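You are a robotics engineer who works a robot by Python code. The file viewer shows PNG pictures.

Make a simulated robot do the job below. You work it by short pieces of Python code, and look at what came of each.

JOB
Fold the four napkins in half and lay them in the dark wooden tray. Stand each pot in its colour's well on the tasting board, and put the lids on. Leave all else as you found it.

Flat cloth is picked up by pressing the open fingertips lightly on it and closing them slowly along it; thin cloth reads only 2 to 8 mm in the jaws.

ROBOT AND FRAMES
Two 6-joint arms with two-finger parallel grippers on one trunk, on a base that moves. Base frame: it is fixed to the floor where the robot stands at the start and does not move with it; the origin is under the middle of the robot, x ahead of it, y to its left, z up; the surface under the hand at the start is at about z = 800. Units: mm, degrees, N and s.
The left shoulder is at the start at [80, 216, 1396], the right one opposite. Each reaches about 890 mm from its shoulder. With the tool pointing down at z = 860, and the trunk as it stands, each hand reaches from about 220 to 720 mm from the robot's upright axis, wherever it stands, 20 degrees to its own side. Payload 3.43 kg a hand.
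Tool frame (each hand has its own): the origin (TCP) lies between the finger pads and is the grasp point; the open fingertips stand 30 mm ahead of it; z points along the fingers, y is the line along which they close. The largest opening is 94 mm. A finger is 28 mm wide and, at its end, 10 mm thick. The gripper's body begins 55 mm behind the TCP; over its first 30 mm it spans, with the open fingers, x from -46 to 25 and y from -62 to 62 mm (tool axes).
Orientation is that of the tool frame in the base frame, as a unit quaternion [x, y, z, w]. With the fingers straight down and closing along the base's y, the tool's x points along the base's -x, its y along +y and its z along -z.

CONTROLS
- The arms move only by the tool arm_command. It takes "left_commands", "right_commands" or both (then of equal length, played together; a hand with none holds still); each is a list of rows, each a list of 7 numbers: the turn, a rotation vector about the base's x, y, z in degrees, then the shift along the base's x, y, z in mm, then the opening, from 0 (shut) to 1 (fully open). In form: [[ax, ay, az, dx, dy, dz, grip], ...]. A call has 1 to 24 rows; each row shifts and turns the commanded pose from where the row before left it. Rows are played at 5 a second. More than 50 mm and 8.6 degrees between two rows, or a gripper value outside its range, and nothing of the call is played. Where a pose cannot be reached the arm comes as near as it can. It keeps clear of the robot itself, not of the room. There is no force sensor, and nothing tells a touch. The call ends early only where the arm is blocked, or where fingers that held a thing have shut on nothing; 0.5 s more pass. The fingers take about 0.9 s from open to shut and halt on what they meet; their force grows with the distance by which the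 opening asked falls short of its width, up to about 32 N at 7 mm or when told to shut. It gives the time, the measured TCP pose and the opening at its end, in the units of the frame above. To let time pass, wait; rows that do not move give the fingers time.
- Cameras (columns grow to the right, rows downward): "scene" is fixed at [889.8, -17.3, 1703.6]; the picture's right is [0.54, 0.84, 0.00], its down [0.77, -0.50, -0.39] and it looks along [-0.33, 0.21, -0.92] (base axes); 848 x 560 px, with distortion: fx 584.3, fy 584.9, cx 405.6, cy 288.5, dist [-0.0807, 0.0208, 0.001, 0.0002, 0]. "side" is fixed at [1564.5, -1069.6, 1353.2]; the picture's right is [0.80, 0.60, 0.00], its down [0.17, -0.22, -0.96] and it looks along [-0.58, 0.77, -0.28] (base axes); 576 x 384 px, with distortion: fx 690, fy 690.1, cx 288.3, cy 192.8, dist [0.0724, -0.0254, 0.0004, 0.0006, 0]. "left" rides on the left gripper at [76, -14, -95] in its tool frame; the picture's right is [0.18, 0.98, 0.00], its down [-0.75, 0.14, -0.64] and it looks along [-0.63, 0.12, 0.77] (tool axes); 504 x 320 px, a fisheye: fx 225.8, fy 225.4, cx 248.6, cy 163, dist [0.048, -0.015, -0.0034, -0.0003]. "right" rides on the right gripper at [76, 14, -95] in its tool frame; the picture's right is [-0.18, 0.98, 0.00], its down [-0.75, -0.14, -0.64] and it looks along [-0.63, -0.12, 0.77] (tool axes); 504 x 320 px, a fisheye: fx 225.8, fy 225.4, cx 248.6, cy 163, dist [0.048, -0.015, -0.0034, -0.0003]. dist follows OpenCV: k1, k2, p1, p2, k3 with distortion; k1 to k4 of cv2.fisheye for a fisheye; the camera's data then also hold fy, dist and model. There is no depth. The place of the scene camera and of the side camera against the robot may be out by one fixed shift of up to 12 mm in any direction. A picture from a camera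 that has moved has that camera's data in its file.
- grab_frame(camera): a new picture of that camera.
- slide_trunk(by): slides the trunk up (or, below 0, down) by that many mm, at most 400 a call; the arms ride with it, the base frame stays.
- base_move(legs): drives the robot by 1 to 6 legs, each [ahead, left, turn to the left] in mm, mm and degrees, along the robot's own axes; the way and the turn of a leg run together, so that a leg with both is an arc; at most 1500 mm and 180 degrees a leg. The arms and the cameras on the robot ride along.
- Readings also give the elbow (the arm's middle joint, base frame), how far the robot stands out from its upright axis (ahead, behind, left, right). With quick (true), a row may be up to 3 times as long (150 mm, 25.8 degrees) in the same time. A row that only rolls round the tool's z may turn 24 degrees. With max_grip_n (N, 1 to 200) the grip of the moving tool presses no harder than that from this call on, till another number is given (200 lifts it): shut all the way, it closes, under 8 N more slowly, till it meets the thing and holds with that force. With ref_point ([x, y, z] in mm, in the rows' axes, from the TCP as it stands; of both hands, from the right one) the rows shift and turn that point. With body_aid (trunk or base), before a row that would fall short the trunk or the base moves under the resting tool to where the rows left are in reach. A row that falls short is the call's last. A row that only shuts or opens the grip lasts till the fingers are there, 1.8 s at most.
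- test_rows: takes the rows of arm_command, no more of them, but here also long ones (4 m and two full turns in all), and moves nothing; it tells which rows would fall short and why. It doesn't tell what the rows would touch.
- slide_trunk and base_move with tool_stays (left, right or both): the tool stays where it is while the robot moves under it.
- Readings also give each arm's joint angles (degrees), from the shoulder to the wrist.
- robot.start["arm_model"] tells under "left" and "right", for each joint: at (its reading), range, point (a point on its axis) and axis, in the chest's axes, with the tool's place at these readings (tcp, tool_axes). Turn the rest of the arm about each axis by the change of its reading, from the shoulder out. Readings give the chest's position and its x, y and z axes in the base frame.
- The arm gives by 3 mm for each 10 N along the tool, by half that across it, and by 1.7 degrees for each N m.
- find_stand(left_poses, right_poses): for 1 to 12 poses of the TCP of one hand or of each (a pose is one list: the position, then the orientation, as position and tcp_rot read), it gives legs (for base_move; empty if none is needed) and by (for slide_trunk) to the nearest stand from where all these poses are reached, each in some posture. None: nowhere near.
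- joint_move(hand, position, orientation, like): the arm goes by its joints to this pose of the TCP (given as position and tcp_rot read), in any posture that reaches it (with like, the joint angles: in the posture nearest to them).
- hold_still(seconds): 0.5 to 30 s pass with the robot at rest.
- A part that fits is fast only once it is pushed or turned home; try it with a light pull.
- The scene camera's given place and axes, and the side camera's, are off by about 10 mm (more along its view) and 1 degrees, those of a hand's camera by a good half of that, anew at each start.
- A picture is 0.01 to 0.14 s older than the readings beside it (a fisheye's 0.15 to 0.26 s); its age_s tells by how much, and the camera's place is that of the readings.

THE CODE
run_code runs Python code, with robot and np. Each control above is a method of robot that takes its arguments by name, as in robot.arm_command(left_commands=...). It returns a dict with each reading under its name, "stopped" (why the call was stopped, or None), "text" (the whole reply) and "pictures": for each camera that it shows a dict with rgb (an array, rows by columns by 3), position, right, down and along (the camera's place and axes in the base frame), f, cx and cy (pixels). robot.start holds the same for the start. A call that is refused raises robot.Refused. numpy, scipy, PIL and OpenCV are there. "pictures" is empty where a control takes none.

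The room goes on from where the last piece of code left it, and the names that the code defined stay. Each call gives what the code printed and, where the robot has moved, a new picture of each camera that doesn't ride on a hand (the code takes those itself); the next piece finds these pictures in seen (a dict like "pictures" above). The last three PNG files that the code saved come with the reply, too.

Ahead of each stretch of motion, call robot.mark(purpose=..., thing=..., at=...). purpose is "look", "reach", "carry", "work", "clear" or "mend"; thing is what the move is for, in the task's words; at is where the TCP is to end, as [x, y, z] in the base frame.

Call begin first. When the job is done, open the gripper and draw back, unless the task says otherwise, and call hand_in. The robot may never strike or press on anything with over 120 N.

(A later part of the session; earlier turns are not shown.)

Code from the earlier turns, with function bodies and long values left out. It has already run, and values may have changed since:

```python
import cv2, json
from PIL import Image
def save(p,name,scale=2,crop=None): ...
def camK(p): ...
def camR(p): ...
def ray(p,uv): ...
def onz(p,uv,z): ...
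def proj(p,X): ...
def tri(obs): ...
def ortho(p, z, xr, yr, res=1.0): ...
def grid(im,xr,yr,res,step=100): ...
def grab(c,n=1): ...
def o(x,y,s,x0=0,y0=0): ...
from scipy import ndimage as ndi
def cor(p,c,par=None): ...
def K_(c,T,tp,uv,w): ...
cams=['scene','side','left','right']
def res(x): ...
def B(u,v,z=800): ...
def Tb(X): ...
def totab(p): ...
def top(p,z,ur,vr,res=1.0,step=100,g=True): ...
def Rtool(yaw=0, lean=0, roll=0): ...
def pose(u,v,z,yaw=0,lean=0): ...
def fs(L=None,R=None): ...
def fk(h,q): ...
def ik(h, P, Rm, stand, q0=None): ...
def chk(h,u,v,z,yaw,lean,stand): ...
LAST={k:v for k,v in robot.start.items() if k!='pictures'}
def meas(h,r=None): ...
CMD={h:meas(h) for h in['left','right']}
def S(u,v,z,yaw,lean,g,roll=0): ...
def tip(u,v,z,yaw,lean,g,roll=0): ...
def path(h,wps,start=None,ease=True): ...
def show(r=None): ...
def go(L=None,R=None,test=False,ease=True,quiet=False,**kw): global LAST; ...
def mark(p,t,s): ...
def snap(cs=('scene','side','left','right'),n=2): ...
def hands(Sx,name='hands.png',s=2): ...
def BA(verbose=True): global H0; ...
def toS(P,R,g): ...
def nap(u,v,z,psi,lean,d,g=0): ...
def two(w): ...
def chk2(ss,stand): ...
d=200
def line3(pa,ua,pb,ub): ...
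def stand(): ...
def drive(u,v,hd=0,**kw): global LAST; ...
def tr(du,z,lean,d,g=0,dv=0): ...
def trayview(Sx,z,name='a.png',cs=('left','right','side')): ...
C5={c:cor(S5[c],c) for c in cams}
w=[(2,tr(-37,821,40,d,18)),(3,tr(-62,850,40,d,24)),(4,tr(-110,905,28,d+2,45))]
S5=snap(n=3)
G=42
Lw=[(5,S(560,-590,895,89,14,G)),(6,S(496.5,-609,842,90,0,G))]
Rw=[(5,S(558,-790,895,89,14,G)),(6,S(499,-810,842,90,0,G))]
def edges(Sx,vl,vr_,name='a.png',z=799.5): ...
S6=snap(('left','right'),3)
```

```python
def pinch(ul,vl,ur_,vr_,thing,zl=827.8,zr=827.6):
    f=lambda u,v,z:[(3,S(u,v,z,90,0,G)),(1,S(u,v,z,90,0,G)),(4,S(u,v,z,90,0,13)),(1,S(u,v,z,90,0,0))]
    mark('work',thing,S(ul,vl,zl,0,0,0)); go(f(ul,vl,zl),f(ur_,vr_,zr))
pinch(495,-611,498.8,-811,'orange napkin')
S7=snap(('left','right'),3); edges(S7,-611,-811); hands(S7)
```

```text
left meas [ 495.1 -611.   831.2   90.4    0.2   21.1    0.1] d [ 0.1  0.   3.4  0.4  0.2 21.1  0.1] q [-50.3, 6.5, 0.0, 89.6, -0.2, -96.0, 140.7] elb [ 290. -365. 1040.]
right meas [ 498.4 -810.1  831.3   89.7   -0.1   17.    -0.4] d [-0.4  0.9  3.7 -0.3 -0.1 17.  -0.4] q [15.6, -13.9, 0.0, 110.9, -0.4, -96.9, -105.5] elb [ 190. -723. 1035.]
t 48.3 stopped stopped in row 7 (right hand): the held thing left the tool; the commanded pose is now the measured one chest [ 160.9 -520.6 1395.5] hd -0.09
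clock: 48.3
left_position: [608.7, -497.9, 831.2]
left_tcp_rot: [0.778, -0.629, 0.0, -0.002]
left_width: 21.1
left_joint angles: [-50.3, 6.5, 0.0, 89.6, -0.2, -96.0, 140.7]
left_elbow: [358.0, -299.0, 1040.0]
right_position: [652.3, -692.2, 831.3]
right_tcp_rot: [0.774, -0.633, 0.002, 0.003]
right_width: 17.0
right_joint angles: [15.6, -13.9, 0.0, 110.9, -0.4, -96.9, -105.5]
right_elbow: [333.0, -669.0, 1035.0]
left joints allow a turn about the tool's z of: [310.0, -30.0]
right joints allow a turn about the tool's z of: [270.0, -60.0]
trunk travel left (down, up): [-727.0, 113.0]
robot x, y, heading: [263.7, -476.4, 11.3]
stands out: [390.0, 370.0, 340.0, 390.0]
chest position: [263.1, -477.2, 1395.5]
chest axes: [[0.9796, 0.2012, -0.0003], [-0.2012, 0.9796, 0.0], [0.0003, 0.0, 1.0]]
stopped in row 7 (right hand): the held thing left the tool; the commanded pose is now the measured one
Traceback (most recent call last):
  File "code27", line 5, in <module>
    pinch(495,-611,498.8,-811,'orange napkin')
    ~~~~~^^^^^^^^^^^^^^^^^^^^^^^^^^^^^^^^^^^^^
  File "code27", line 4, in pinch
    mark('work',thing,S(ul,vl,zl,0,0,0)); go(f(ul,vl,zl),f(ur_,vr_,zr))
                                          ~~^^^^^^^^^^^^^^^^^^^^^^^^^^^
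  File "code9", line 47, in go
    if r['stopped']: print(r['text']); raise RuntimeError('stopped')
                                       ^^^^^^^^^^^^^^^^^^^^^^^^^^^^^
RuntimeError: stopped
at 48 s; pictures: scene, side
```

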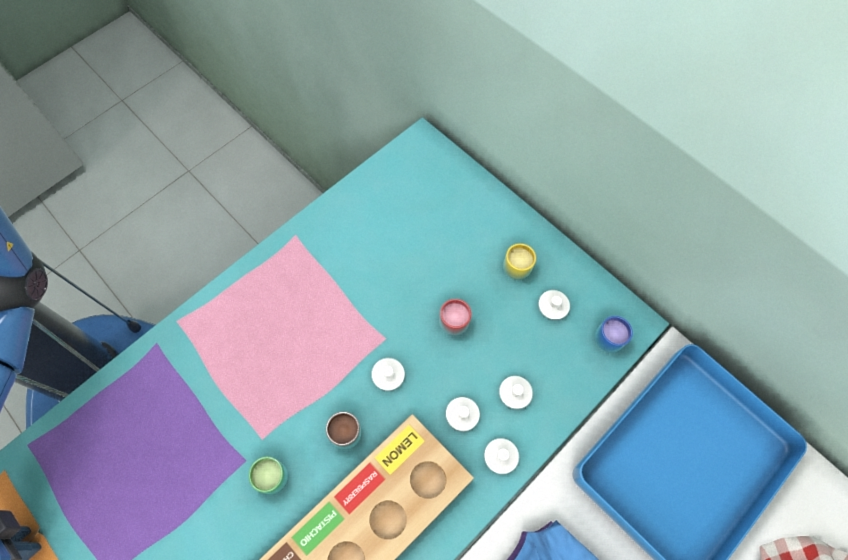

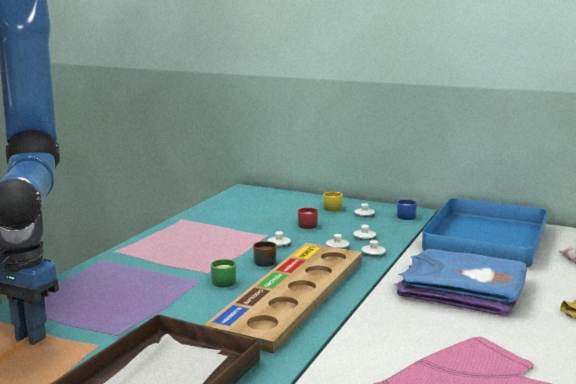

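```python
def sync():
    for h in['left','right']: CMD[h]=meas(h)
sync(); print(CMD)
S7=snap(('left','right'),3); edges(S7,-611,-811); hands(S7)
```

```text
{'left': array([ 495.11866323, -610.96449105,  831.2       ,   90.39344854,    0.17714664,   21.1       ,    0.14524241]), 'right': array([ 498.42213388, -810.06882822,  831.3       ,   89.74894434,   -0.12276856,   17.        ,   -0.39455379])}
left [[-621.0, 385.8, 612.5, 499.1], [-611.0, 384.5, 611.8, 498.1], [-601.0, 382.5, 611.0, 496.8]]
right [[-821.0, 385.2, 618.2, 501.8], [-811.0, 386.5, 617.2, 501.9], [-801.0, 387.2, 616.8, 502.0]]
at 48 s; pictures: a.png, hands.png
```

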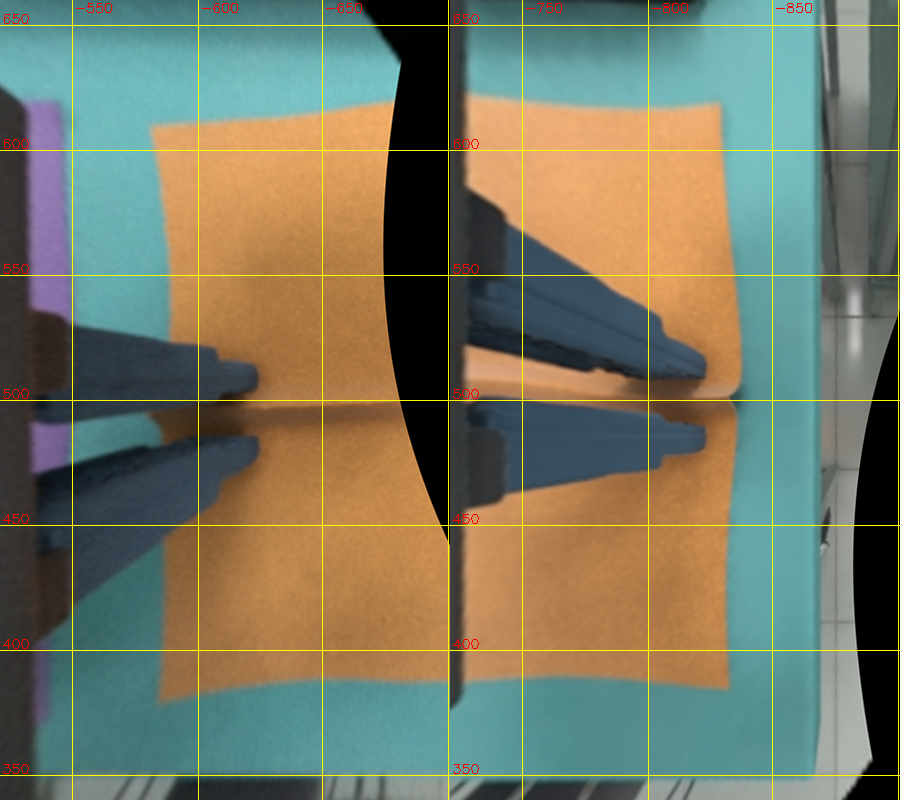

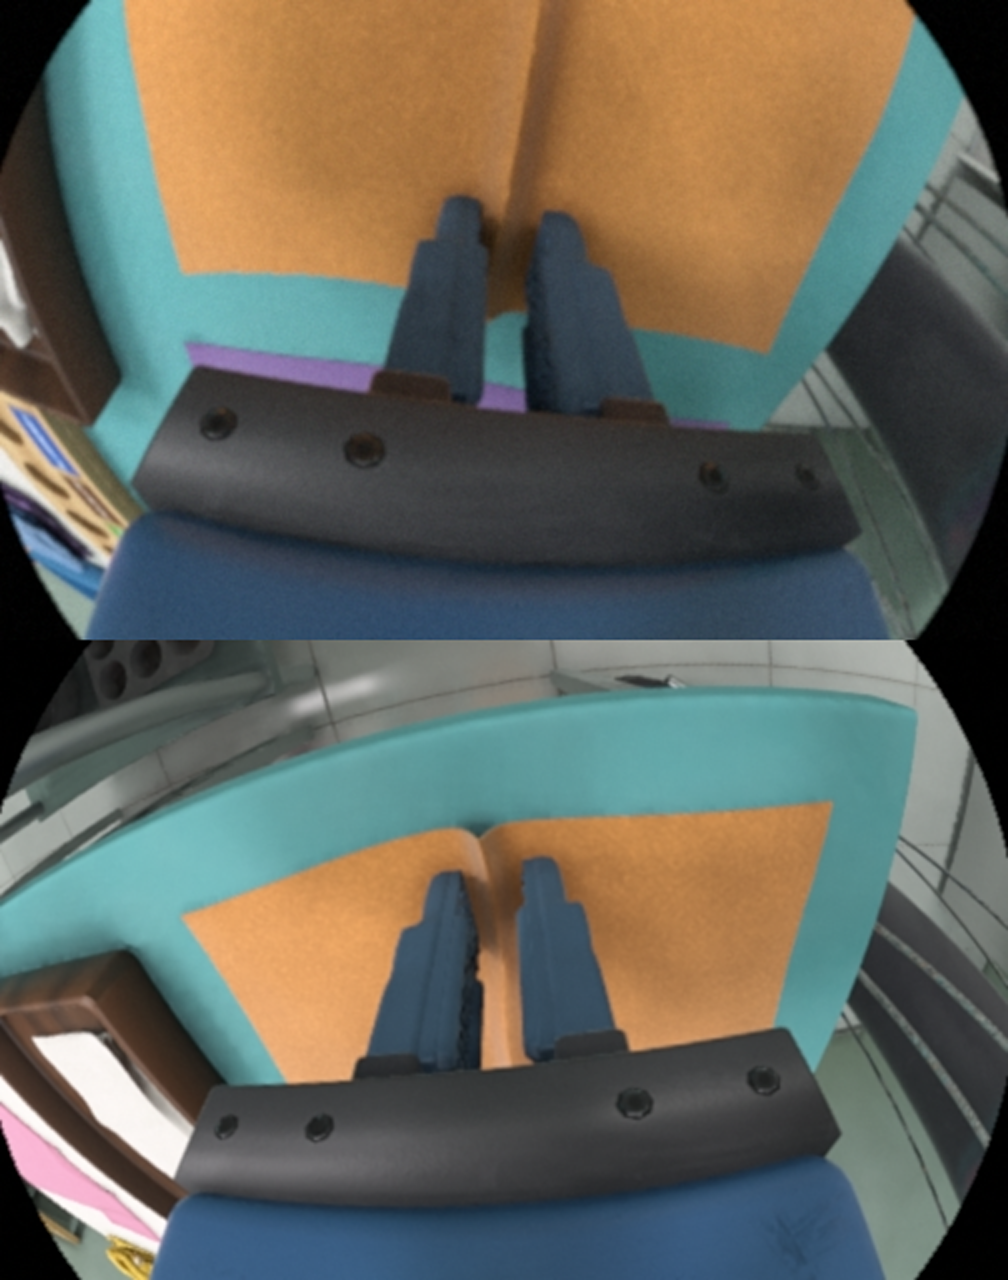

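```python
Lw=[(1,S(495.1,-611,828.8,90.2,-0.1,20)),(1,S(495.1,-611,828.8,90.2,-0.1,13)),(1,S(495.1,-611,828.8,90.2,-0.1,0))]
Rw=[(1,S(498.4,-810.5,828.6,90,-0.3,17)),(1,S(498.4,-810.5,828.6,90,-0.3,13)),(1,S(498.4,-810.5,828.6,90,-0.3,0))]
mark('work','orange napkin',Lw[-1][1]); go(Lw,Rw)
S7=snap(('left','right'),3); edges(S7,-611,-811)
```

```text
left meas [ 494.8 -610.9  831.1   90.4    0.1    2.9   -0.2] d [-0.3  0.1  2.3  0.2  0.2  2.9 -0.2] q [-50.2, 6.5, 0.0, 89.4, 0.0, -95.7, 140.6] elb [ 291. -365. 1040.]
right meas [ 498.8 -810.2  831.2   90.2   -0.1    2.9   -0.2] d [ 0.4  0.3  2.6  0.2  0.2  2.9 -0.2] q [15.7, -13.7, 0.0, 110.5, -0.2, -96.9, -106.1] elb [ 192. -723. 1035.]
t 54.3 stopped None chest [ 159.5 -519.9 1395.7] hd -0.1
left [[-621.0, 390.0, 604.8, 497.4], [-611.0, 388.8, 604.0, 496.4], [-601.0, 386.8, 603.0, 494.9]]
right [[-821.0, 391.5, 611.5, 501.5], [-811.0, 392.5, 610.2, 501.4], [-801.0, 393.5, 610.0, 501.8]]
at 54 s; pictures: scene, side, a.png
```

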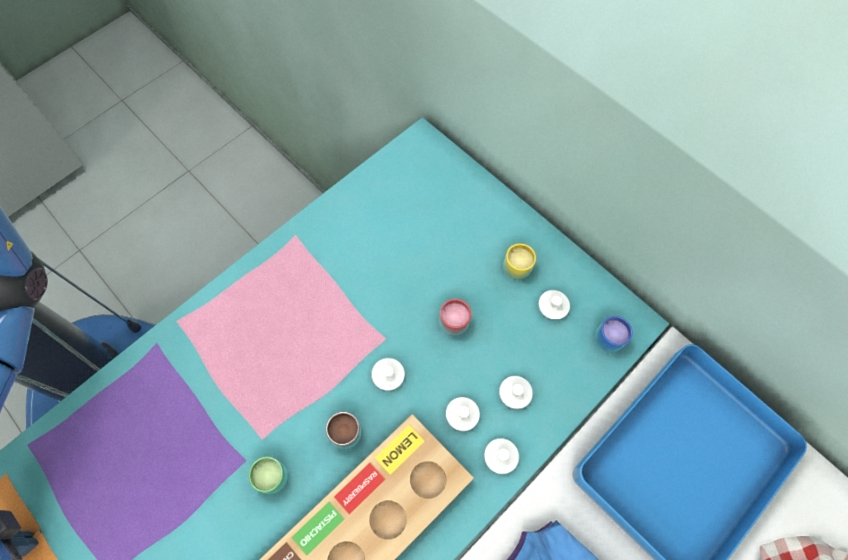

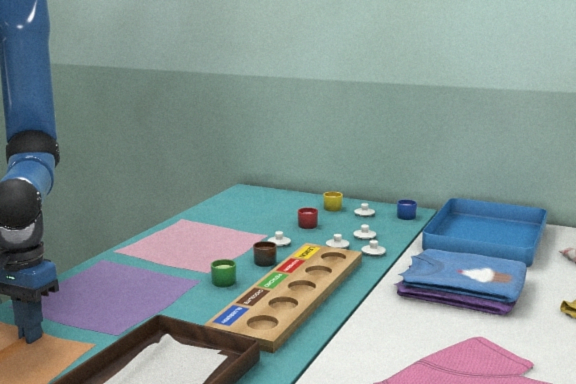

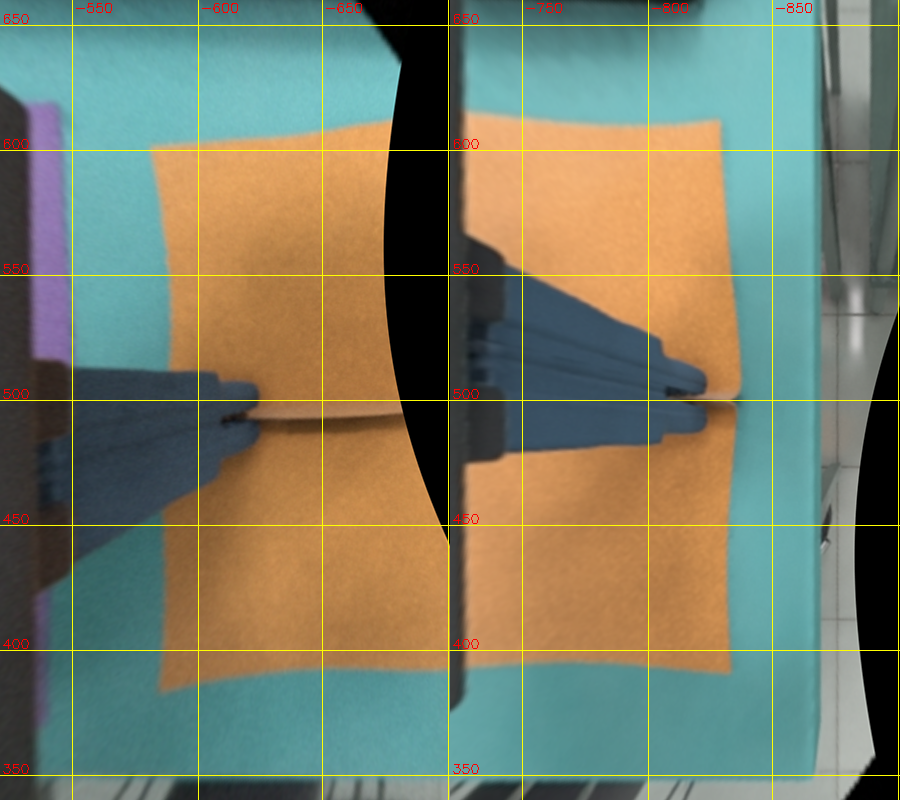

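```python
d=200
w=[(5,nap(497,-710,880,-1,5,d)),(4,nap(525,-705,950,-1.5,18,d)),(5,nap(690,-683,968,-2,24,d)),(6,tr(77,932,25,d,0,2))]
go(*two(w),test=True)
mark('work','orange napkin',w[-1][1][1]); go(*two(w))
S8=snap(n=2);hands(S8)
save(S8['side'],'b.png',4,(0,160,340,384))
```

```text
left 20 rows max 40.1 3.9
right 20 rows max 39.9 3.8
every row is in reach
left meas [ 829.6 -567.1  958.6   87.2   25.     1.9   -1.3] d [-0.8  0.6 -0.6 -0.3 -0.   1.9 -0.2] q [-27.0, 36.5, 0.0, 63.4, -10.2, -77.1, 114.9] elb [ 459. -417. 1127.]
right meas [ 822.  -767.   958.5   87.5   24.8    1.9   -1.1] d [-0.4  0.5 -0.7 -0.  -0.2  1.9  0. ] q [3.0, 24.4, 0.0, 83.8, 0.3, -83.3, -90.8] elb [ 423. -746. 1081.]
t 58.9 stopped None chest [ 160.5 -520.7 1395.7] hd -0.1
at 60 s; pictures: scene, side, hands.png, b.png
```

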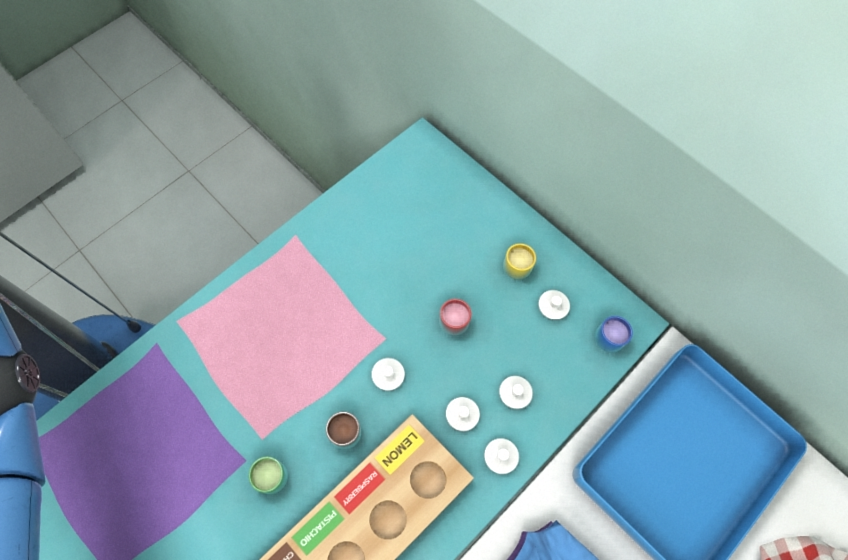

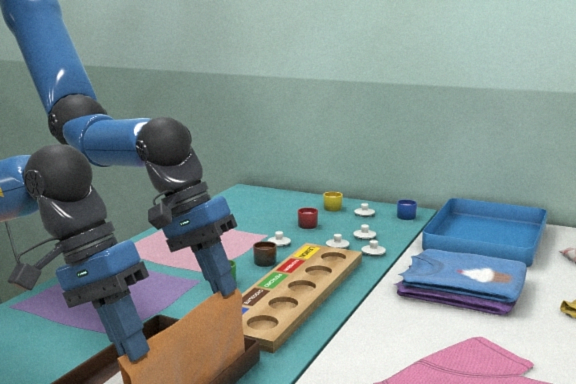

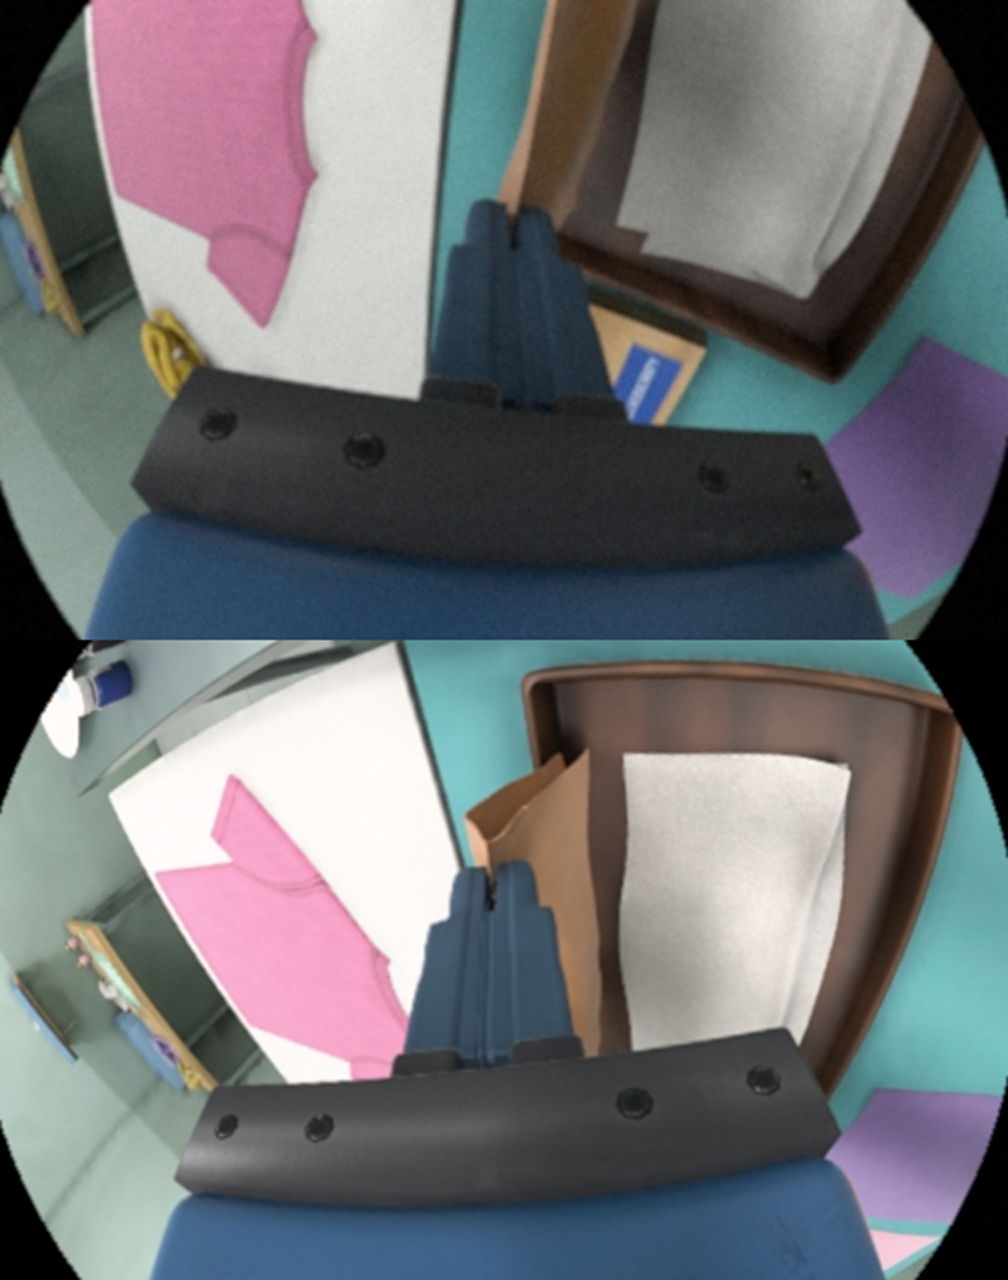

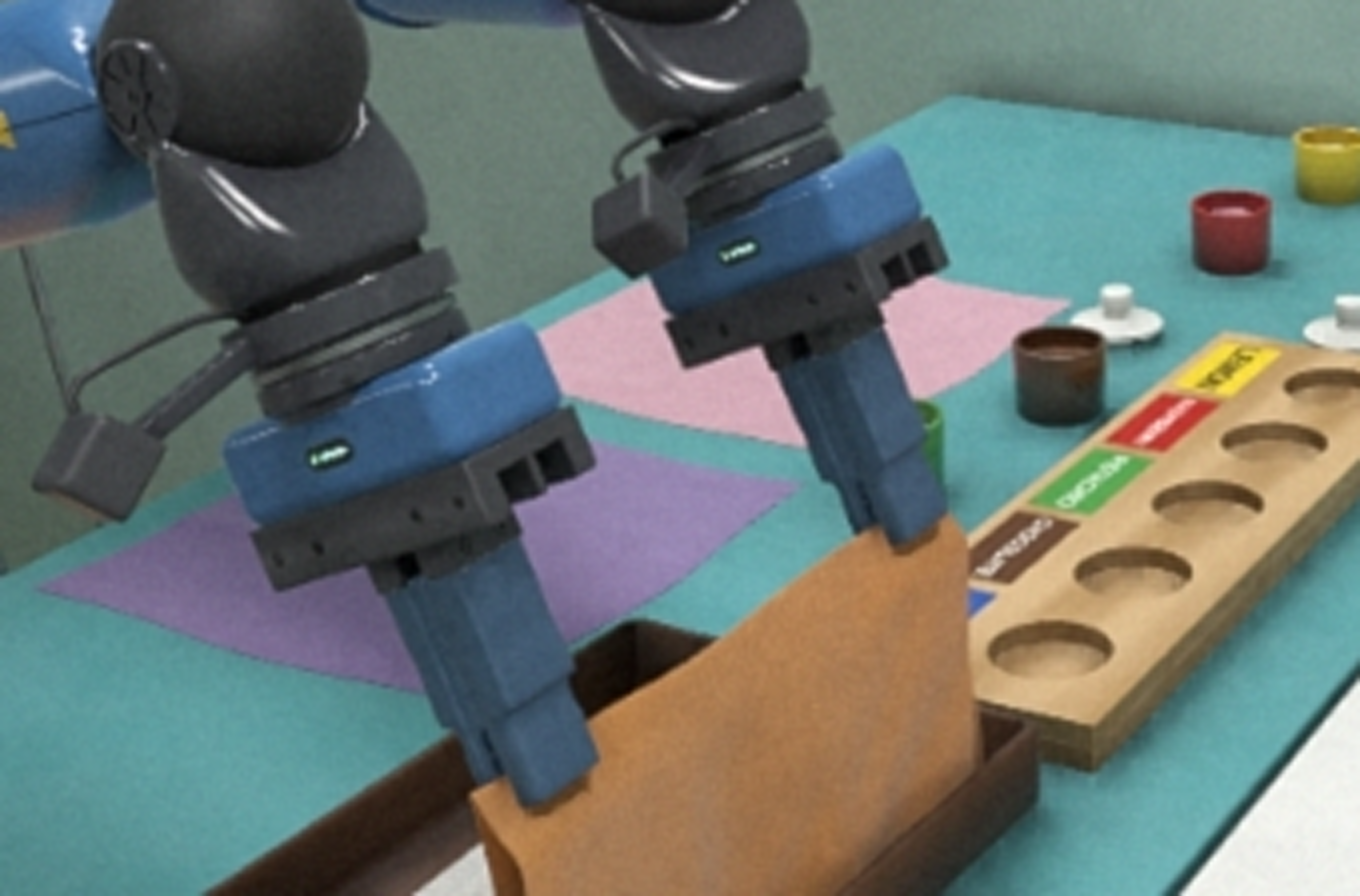

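```python
w=[(2,tr(74,916,25,d,0,2)),(4,tr(24,870,30,d,0,2)),(3,tr(-18,839,37,d,0,2)),(3,tr(-44,825,40,d,0,2))]
mark('carry','orange napkin',w[-1][1][1]); go(*two(w))
S8=snap(('left','right','side'),n=2); trayview(S8,808,'b.png')
w=[(2,tr(-45,826,40,d,16,2)),(3,tr(-68,854,40,d,22,2)),(4,tr(-112,905,28,d,G,30))]
mark('clear','orange napkin',w[-1][1][1]); go(*two(w))
S8=snap(('left','right','side'),n=3); trayview(S8,809,'a.png'); hands(S8)
```

```text
left meas [ 702.7 -561.8  847.    86.7   39.8    1.9   -2. ] d [-0.2  0.7 -1.  -0.3 -0.2  1.9 -0. ] q [-37.1, 9.8, 0.0, 79.7, -25.6, -57.8, 132.3] elb [ 319. -364. 1045.]
right meas [ 694.7 -761.7  847.4   87.1   40.2    1.9   -1.8] d [-0.1  0.7 -0.6  0.1  0.3  1.9  0.1] q [3.5, -5.2, 0.0, 96.9, 1.2, -51.5, -91.6] elb [ 244. -737. 1032.]
t 62.9 stopped None chest [ 160.7 -520.7 1395.7] hd -0.1
left meas [ 640.  -531.3  930.6   87.3   28.    41.9   -1.4] d [-1.3  0.8 -0.9 -0.1  0.1 -0.1 -0.2] q [-36.1, 4.3, 0.0, 105.8, -15.1, -86.3, 121.7] elb [ 292. -343. 1037.]
right meas [ 632.7 -731.3  930.7   87.3   28.4   41.9   -1.1] d [-0.5  0.6 -0.8 -0.1  0.4 -0.1  0.1] q [-1.8, -8.1, 0.0, 119.2, -1.9, -82.7, -86.1] elb [ 225. -737. 1032.]
t 65.8 stopped None chest [ 160.7 -520.7 1395.6] hd -0.1
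at 66 s; pictures: scene, side, b.png, a.png, hands.png
```

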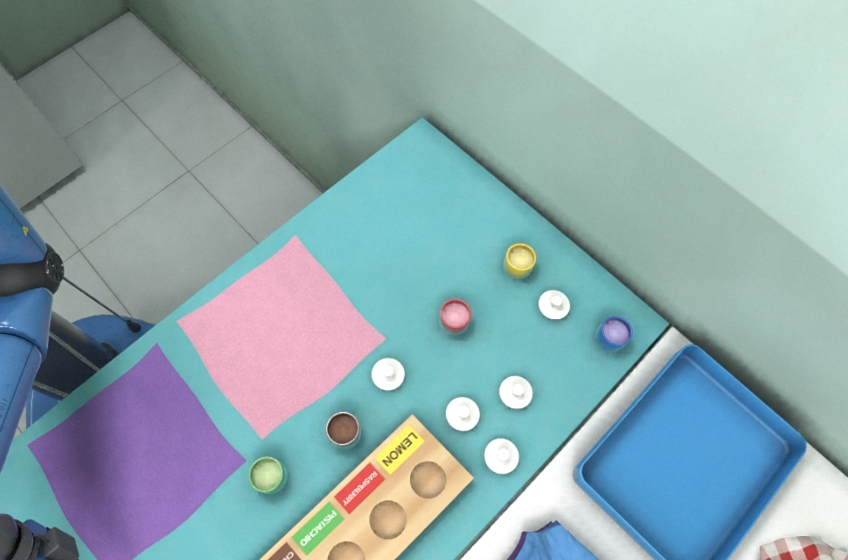

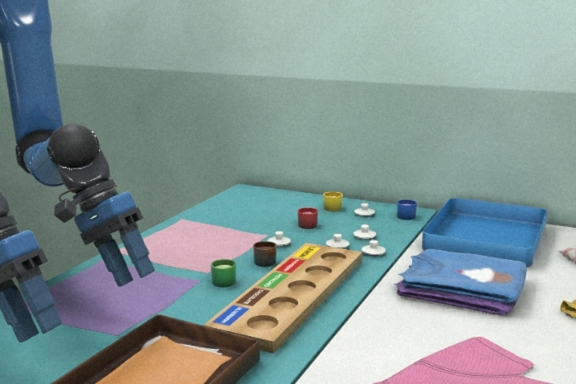

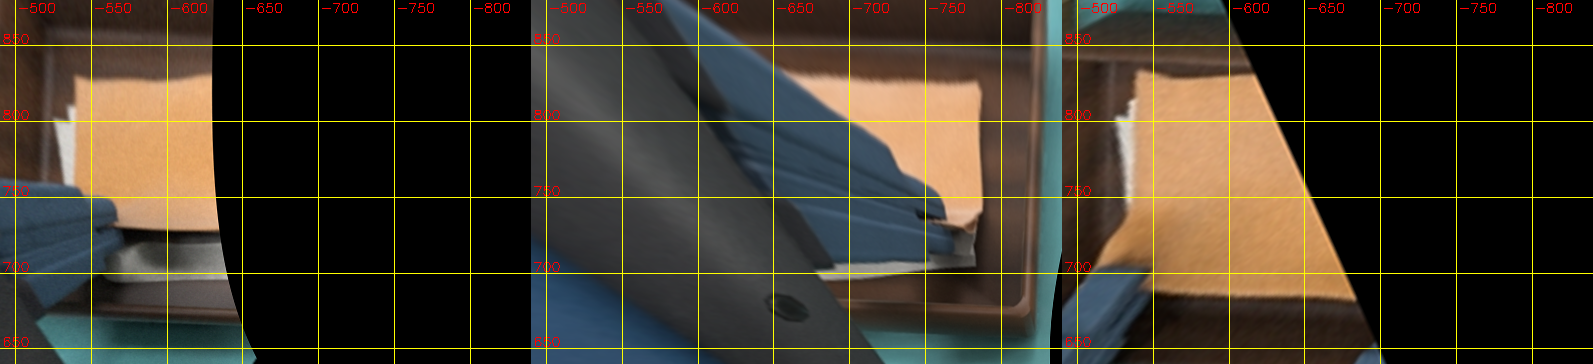

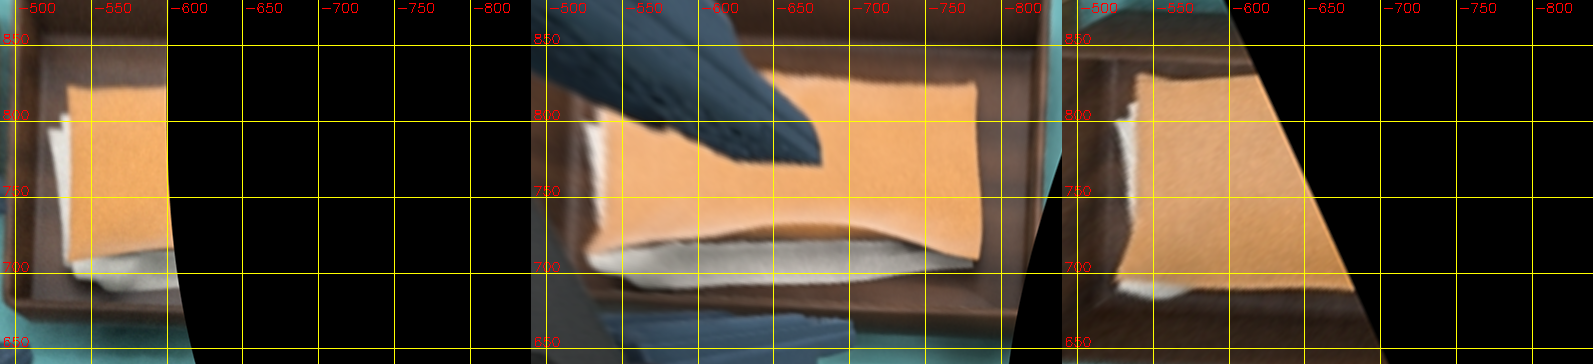

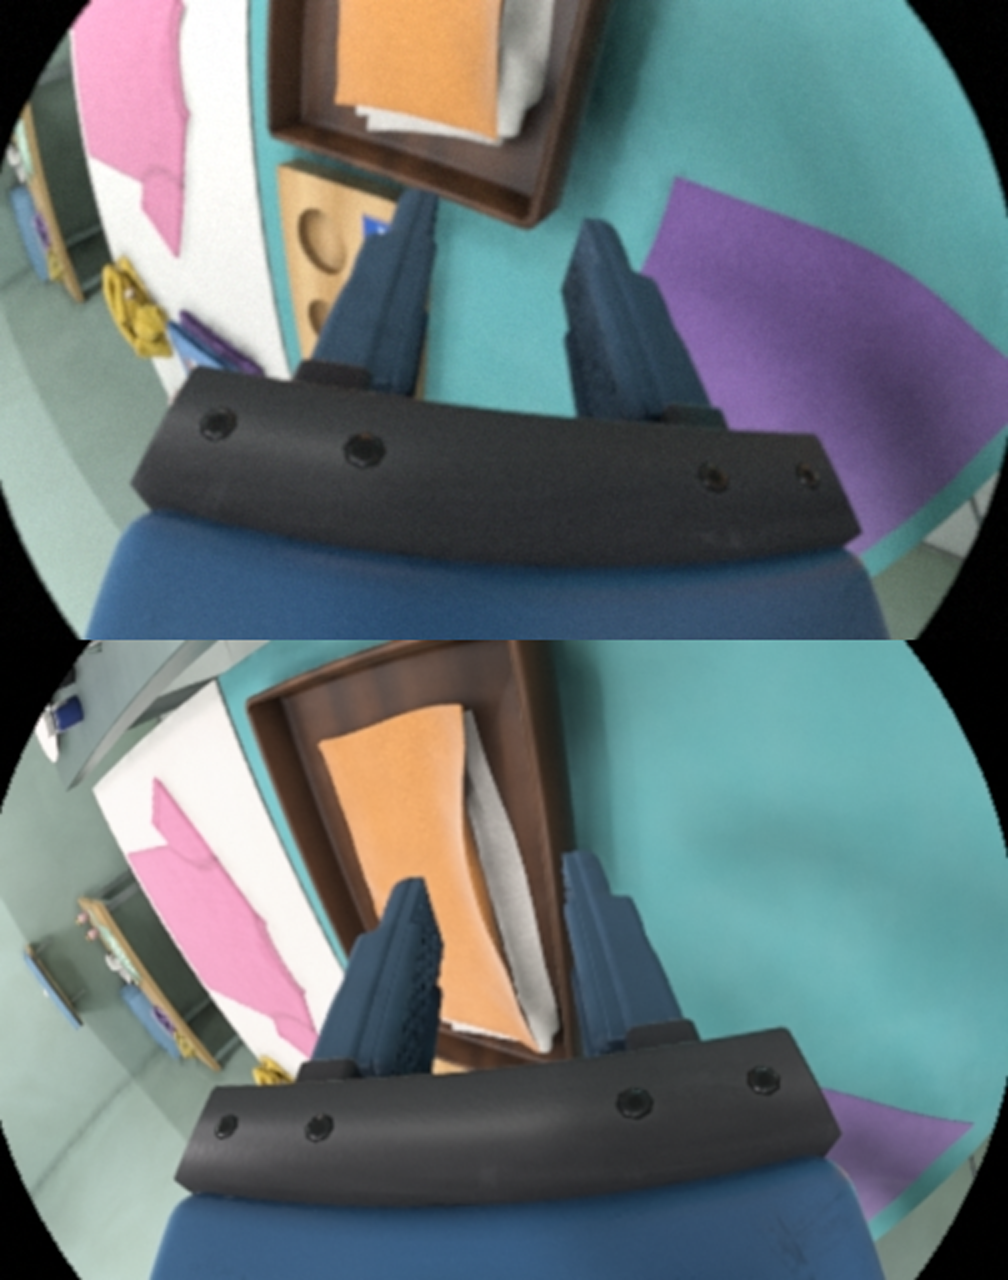

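```python
Lw=[(6,S(555,-410,895,89,13,G)),(6,S(498.5,-319,841,90,0,G))]
Rw=[(6,S(550,-611,895,89,13,G)),(6,S(495,-520,841,90,0,G))]
mark('reach','purple napkin',Lw[-1][1]); go(Lw,Rw)
S6=snap(('left','right'),3); edges(S6,-319,-520)
```

```text
left meas [ 498.6 -318.3  839.6   89.9    0.2   41.9   -0. ] d [ 0.1  0.7 -1.4 -0.1  0.2 -0.1 -0. ] q [-2.9, -15.7, 0.0, 113.8, 0.0, -97.9, 92.9] elb [ 179. -301. 1037.]
right meas [ 495.  -518.8  839.9   90.     0.3   41.9    0.1] d [-0.   1.2 -1.1 -0.   0.3 -0.1  0.1] q [-40.6, -3.5, 0.0, 102.6, -0.1, -98.8, -49.5] elb [ 251. -727. 1032.]
t 68.5 stopped None chest [ 160.6 -520.5 1395.7] hd -0.1
left [[-329.0, 381.2, 620.5, 500.9], [-319.0, 380.2, 620.5, 500.4], [-309.0, 378.5, 620.5, 499.5]]
right [[-530.0, 369.0, 619.5, 494.2], [-520.0, 370.2, 619.2, 494.8], [-510.0, 372.0, 619.0, 495.5]]
at 69 s; pictures: scene, side, a.png
```

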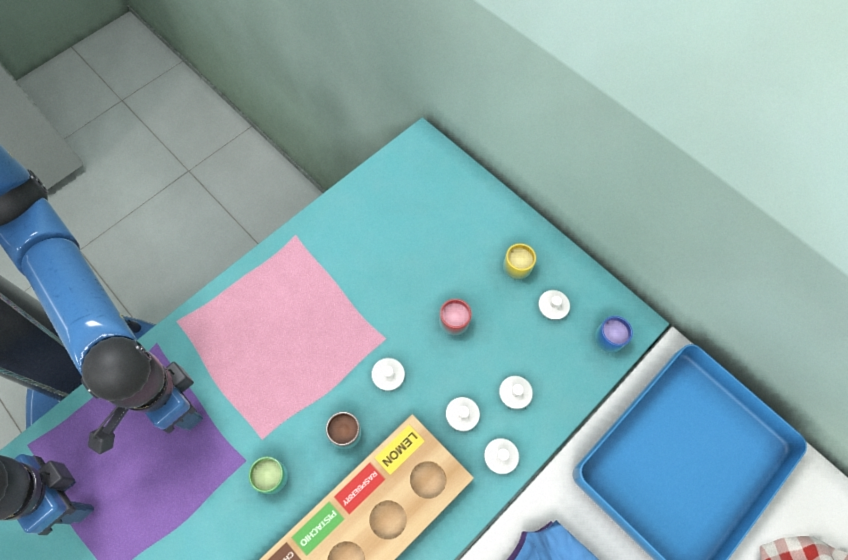

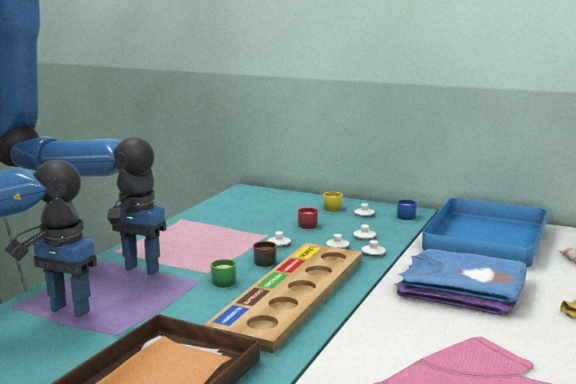

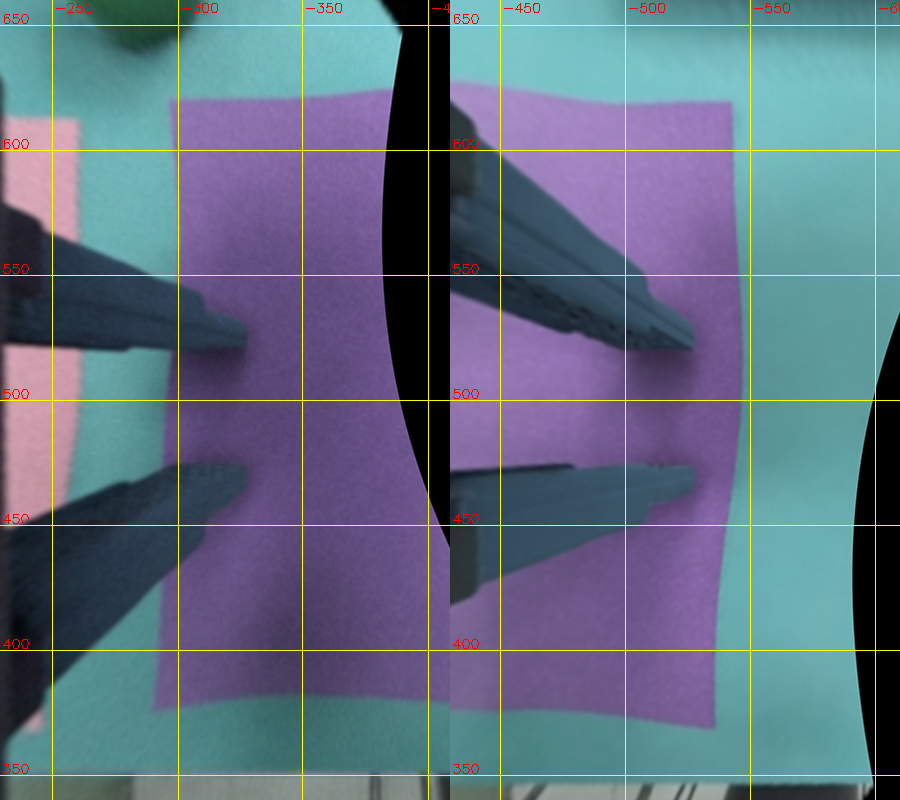

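```python
def sync(hs=('left','right')):
    for h in hs:
        m=meas(h); CMD[h][:3]=m[:3]
sync()
def pinch(ul,vl,ur_,vr_,thing,zl=828.6,zr=828.6):
    f=lambda u,v,z:[(3,S(u,v,z,90,0,G)),(4,S(u,v,z,90,0,13)),(1,S(u,v,z,90,0,0))]
    mark('work',thing,S(ul,vl,zl,0,0,0)); go(f(ul,vl,zl),f(ur_,vr_,zr))
pinch(499.7,-320,495,-520,'purple napkin')
S7=snap(('left','right'),3); edges(S7,-320,-520)
```

```text
left meas [ 500.  -320.6  831.    89.9    0.3    1.9   -0.2] d [ 0.3 -0.6  2.4 -0.1  0.3  1.9 -0.2] q [-3.1, -15.4, 0.0, 111.9, 0.2, -96.3, 93.1] elb [ 181. -302. 1037.]
right meas [ 494.8 -519.7  831.4   89.9    0.1    2.6    0.2] d [-0.2  0.3  2.8 -0.1  0.1  2.6  0.2] q [-40.4, -3.6, 0.0, 101.1, 0.1, -97.2, -49.6] elb [ 251. -727. 1032.]
t 77.2 stopped None chest [ 159.8 -521.  1395.7] hd -0.1
left [[-330.0, 393.0, 608.2, 500.6], [-320.0, 391.8, 608.0, 499.9], [-310.0, 390.0, 607.5, 498.8]]
right [[-530.0, 386.8, 606.8, 496.8], [-520.0, 387.8, 606.8, 497.2], [-510.0, 389.0, 606.5, 497.8]]
at 77 s; pictures: scene, side, a.png
```

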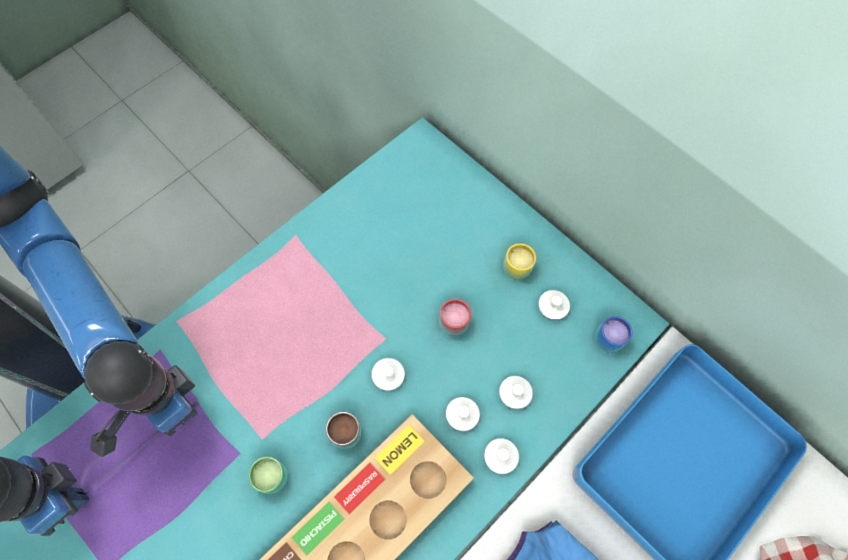

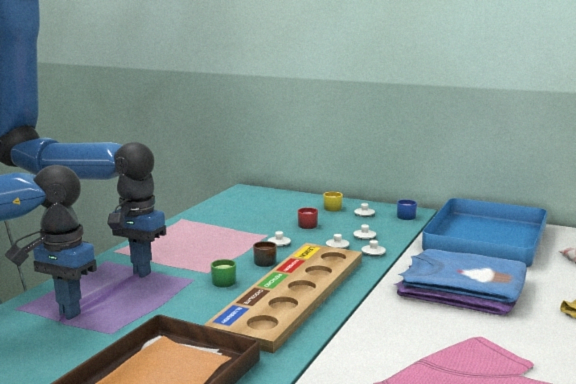

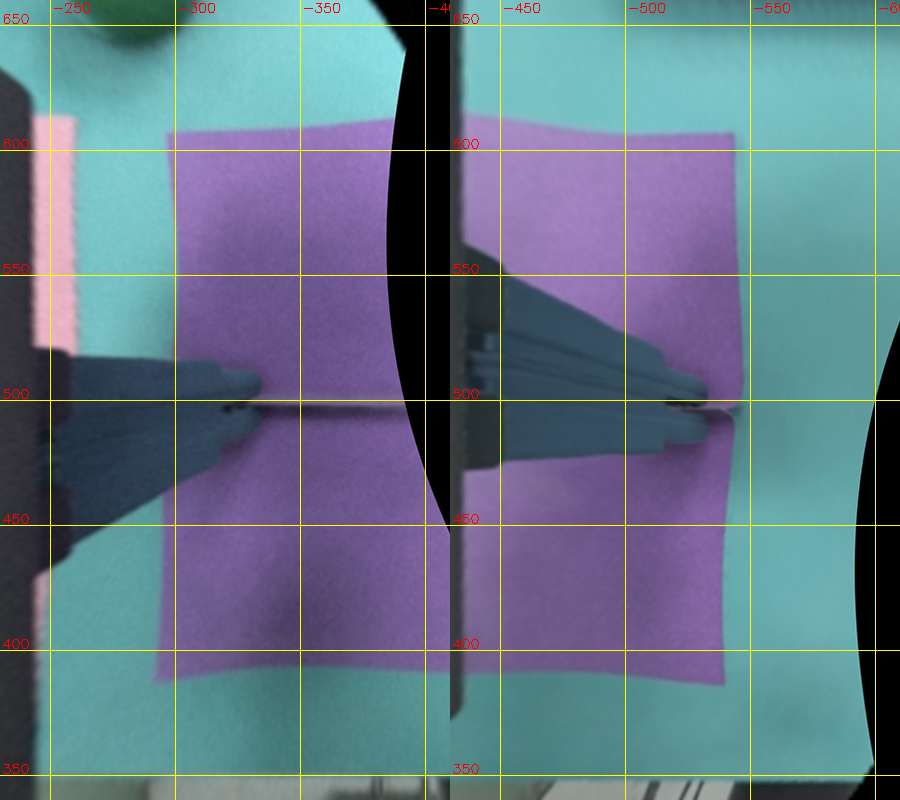

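```python
w=[(5,nap(498,-421,880,-1.4,5,d)),(4,nap(520,-440,952,-1.6,18,d)),(7,nap(690,-610,972,-2,24,d)),(7,tr(72,938,25,d,0,4))]
mark('work','purple napkin',w[-1][1][1]); go(*two(w))
assert LAST['left_width']>1.2 and LAST['right_width']>1.2
S8=snap(('left','right'),n=1);hands(S8,'c.png',1)
```

```text
left meas [ 824.9 -565.2  965.8   87.    25.1    1.9   -1.4] d [-0.6  0.3  0.6 -0.5  0.1  1.9 -0.3] q [-27.1, 35.5, 0.0, 66.4, -10.3, -79.0, 114.5] elb [ 454. -415. 1122.]
right meas [ 817.9 -766.4  965.3   87.7   24.9    2.2   -0.8] d [ 0.5 -1.1  0.1  0.2 -0.   2.2  0.3] q [3.1, 23.9, 0.0, 85.8, 0.6, -84.7, -90.9] elb [ 420. -747. 1079.]
t 82.3 stopped None chest [ 160.6 -520.7 1395.7] hd -0.1
at 83 s; pictures: scene, side, c.png
```

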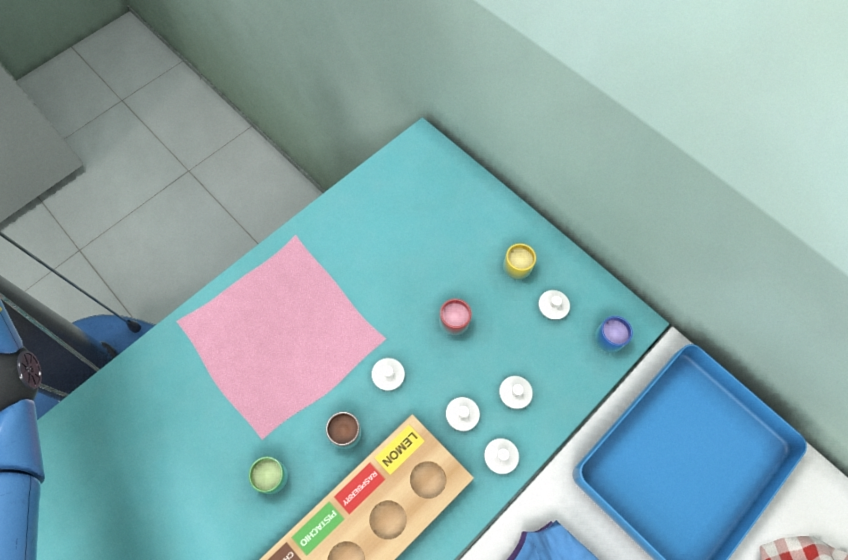

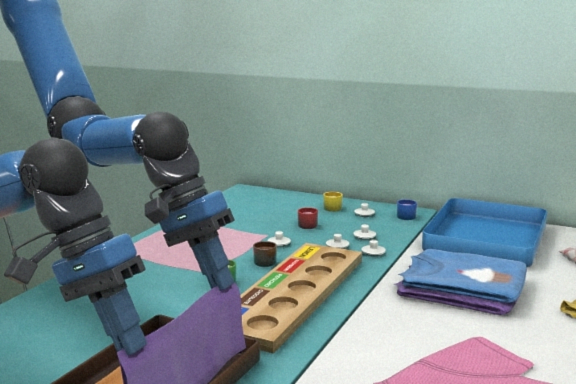

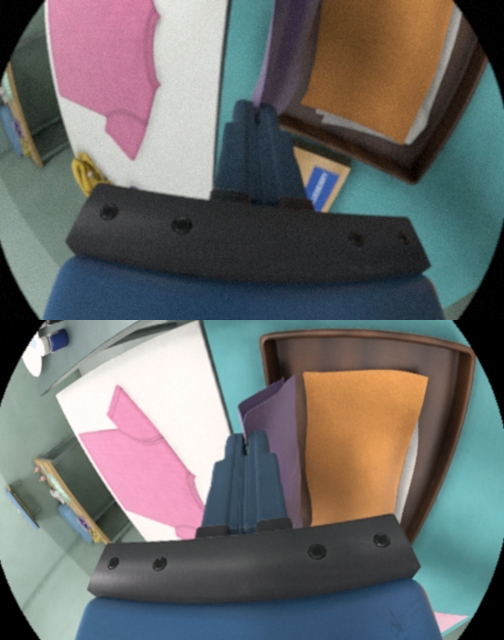

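```python
w=[(2,tr(69,922,25,d,0,4)),(4,tr(19,876,30,d,0,4)),(3,tr(-23,846,37,d,0,4)),(3,tr(-50,832,40,d,0,4))]
mark('carry','purple napkin',w[-1][1][1]); go(*two(w))
w=[(2,tr(-51,833,40,d,16,4)),(3,tr(-73,860,40,d,22,4)),(4,tr(-115,908,28,d,G,30))]
mark('clear','purple napkin',w[-1][1][1]); go(*two(w))
S8=snap(('left','right','side'),n=3); trayview(S8,813,'a.png'); hands(S8); save(S8['side'],'b.png',5,(0,280,300,384))
```

```text
left meas [ 696.8 -560.1  855.5   87.2   39.8    1.9   -2. ] d [-0.1  0.2  0.5  0.2 -0.2  1.9 -0.1] q [-37.4, 8.7, 0.0, 82.6, -25.2, -59.6, 132.1] elb [ 313. -361. 1043.]
right meas [ 689.2 -760.5  854.9   87.4   40.1    2.2   -1.7] d [ 0.3 -0.4 -0.1  0.4  0.1  2.2  0.2] q [3.4, -6.0, 0.0, 99.2, 1.1, -53.1, -91.7] elb [ 239. -737. 1032.]
t 85.5 stopped None chest [ 160.7 -520.6 1395.7] hd -0.1
left meas [ 638.1 -531.3  934.6   87.    28.    41.9   -1.8] d [-0.1  0.6  0.1 -0.4  0.  -0.1 -0.6] q [-36.2, 4.1, 0.0, 106.8, -14.9, -86.8, 121.3] elb [ 292. -342. 1037.]
right meas [ 630.1 -732.7  934.8   87.5   28.2   41.6   -1.1] d [-0.1 -0.9  0.3  0.1  0.2 -0.4  0.1] q [-1.5, -8.2, 0.0, 120.1, -1.6, -83.7, -86.6] elb [ 225. -737. 1032.]
t 88.6 stopped None chest [ 160.8 -520.6 1395.6] hd -0.1
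at 89 s; pictures: scene, side, a.png, hands.png, b.png
```

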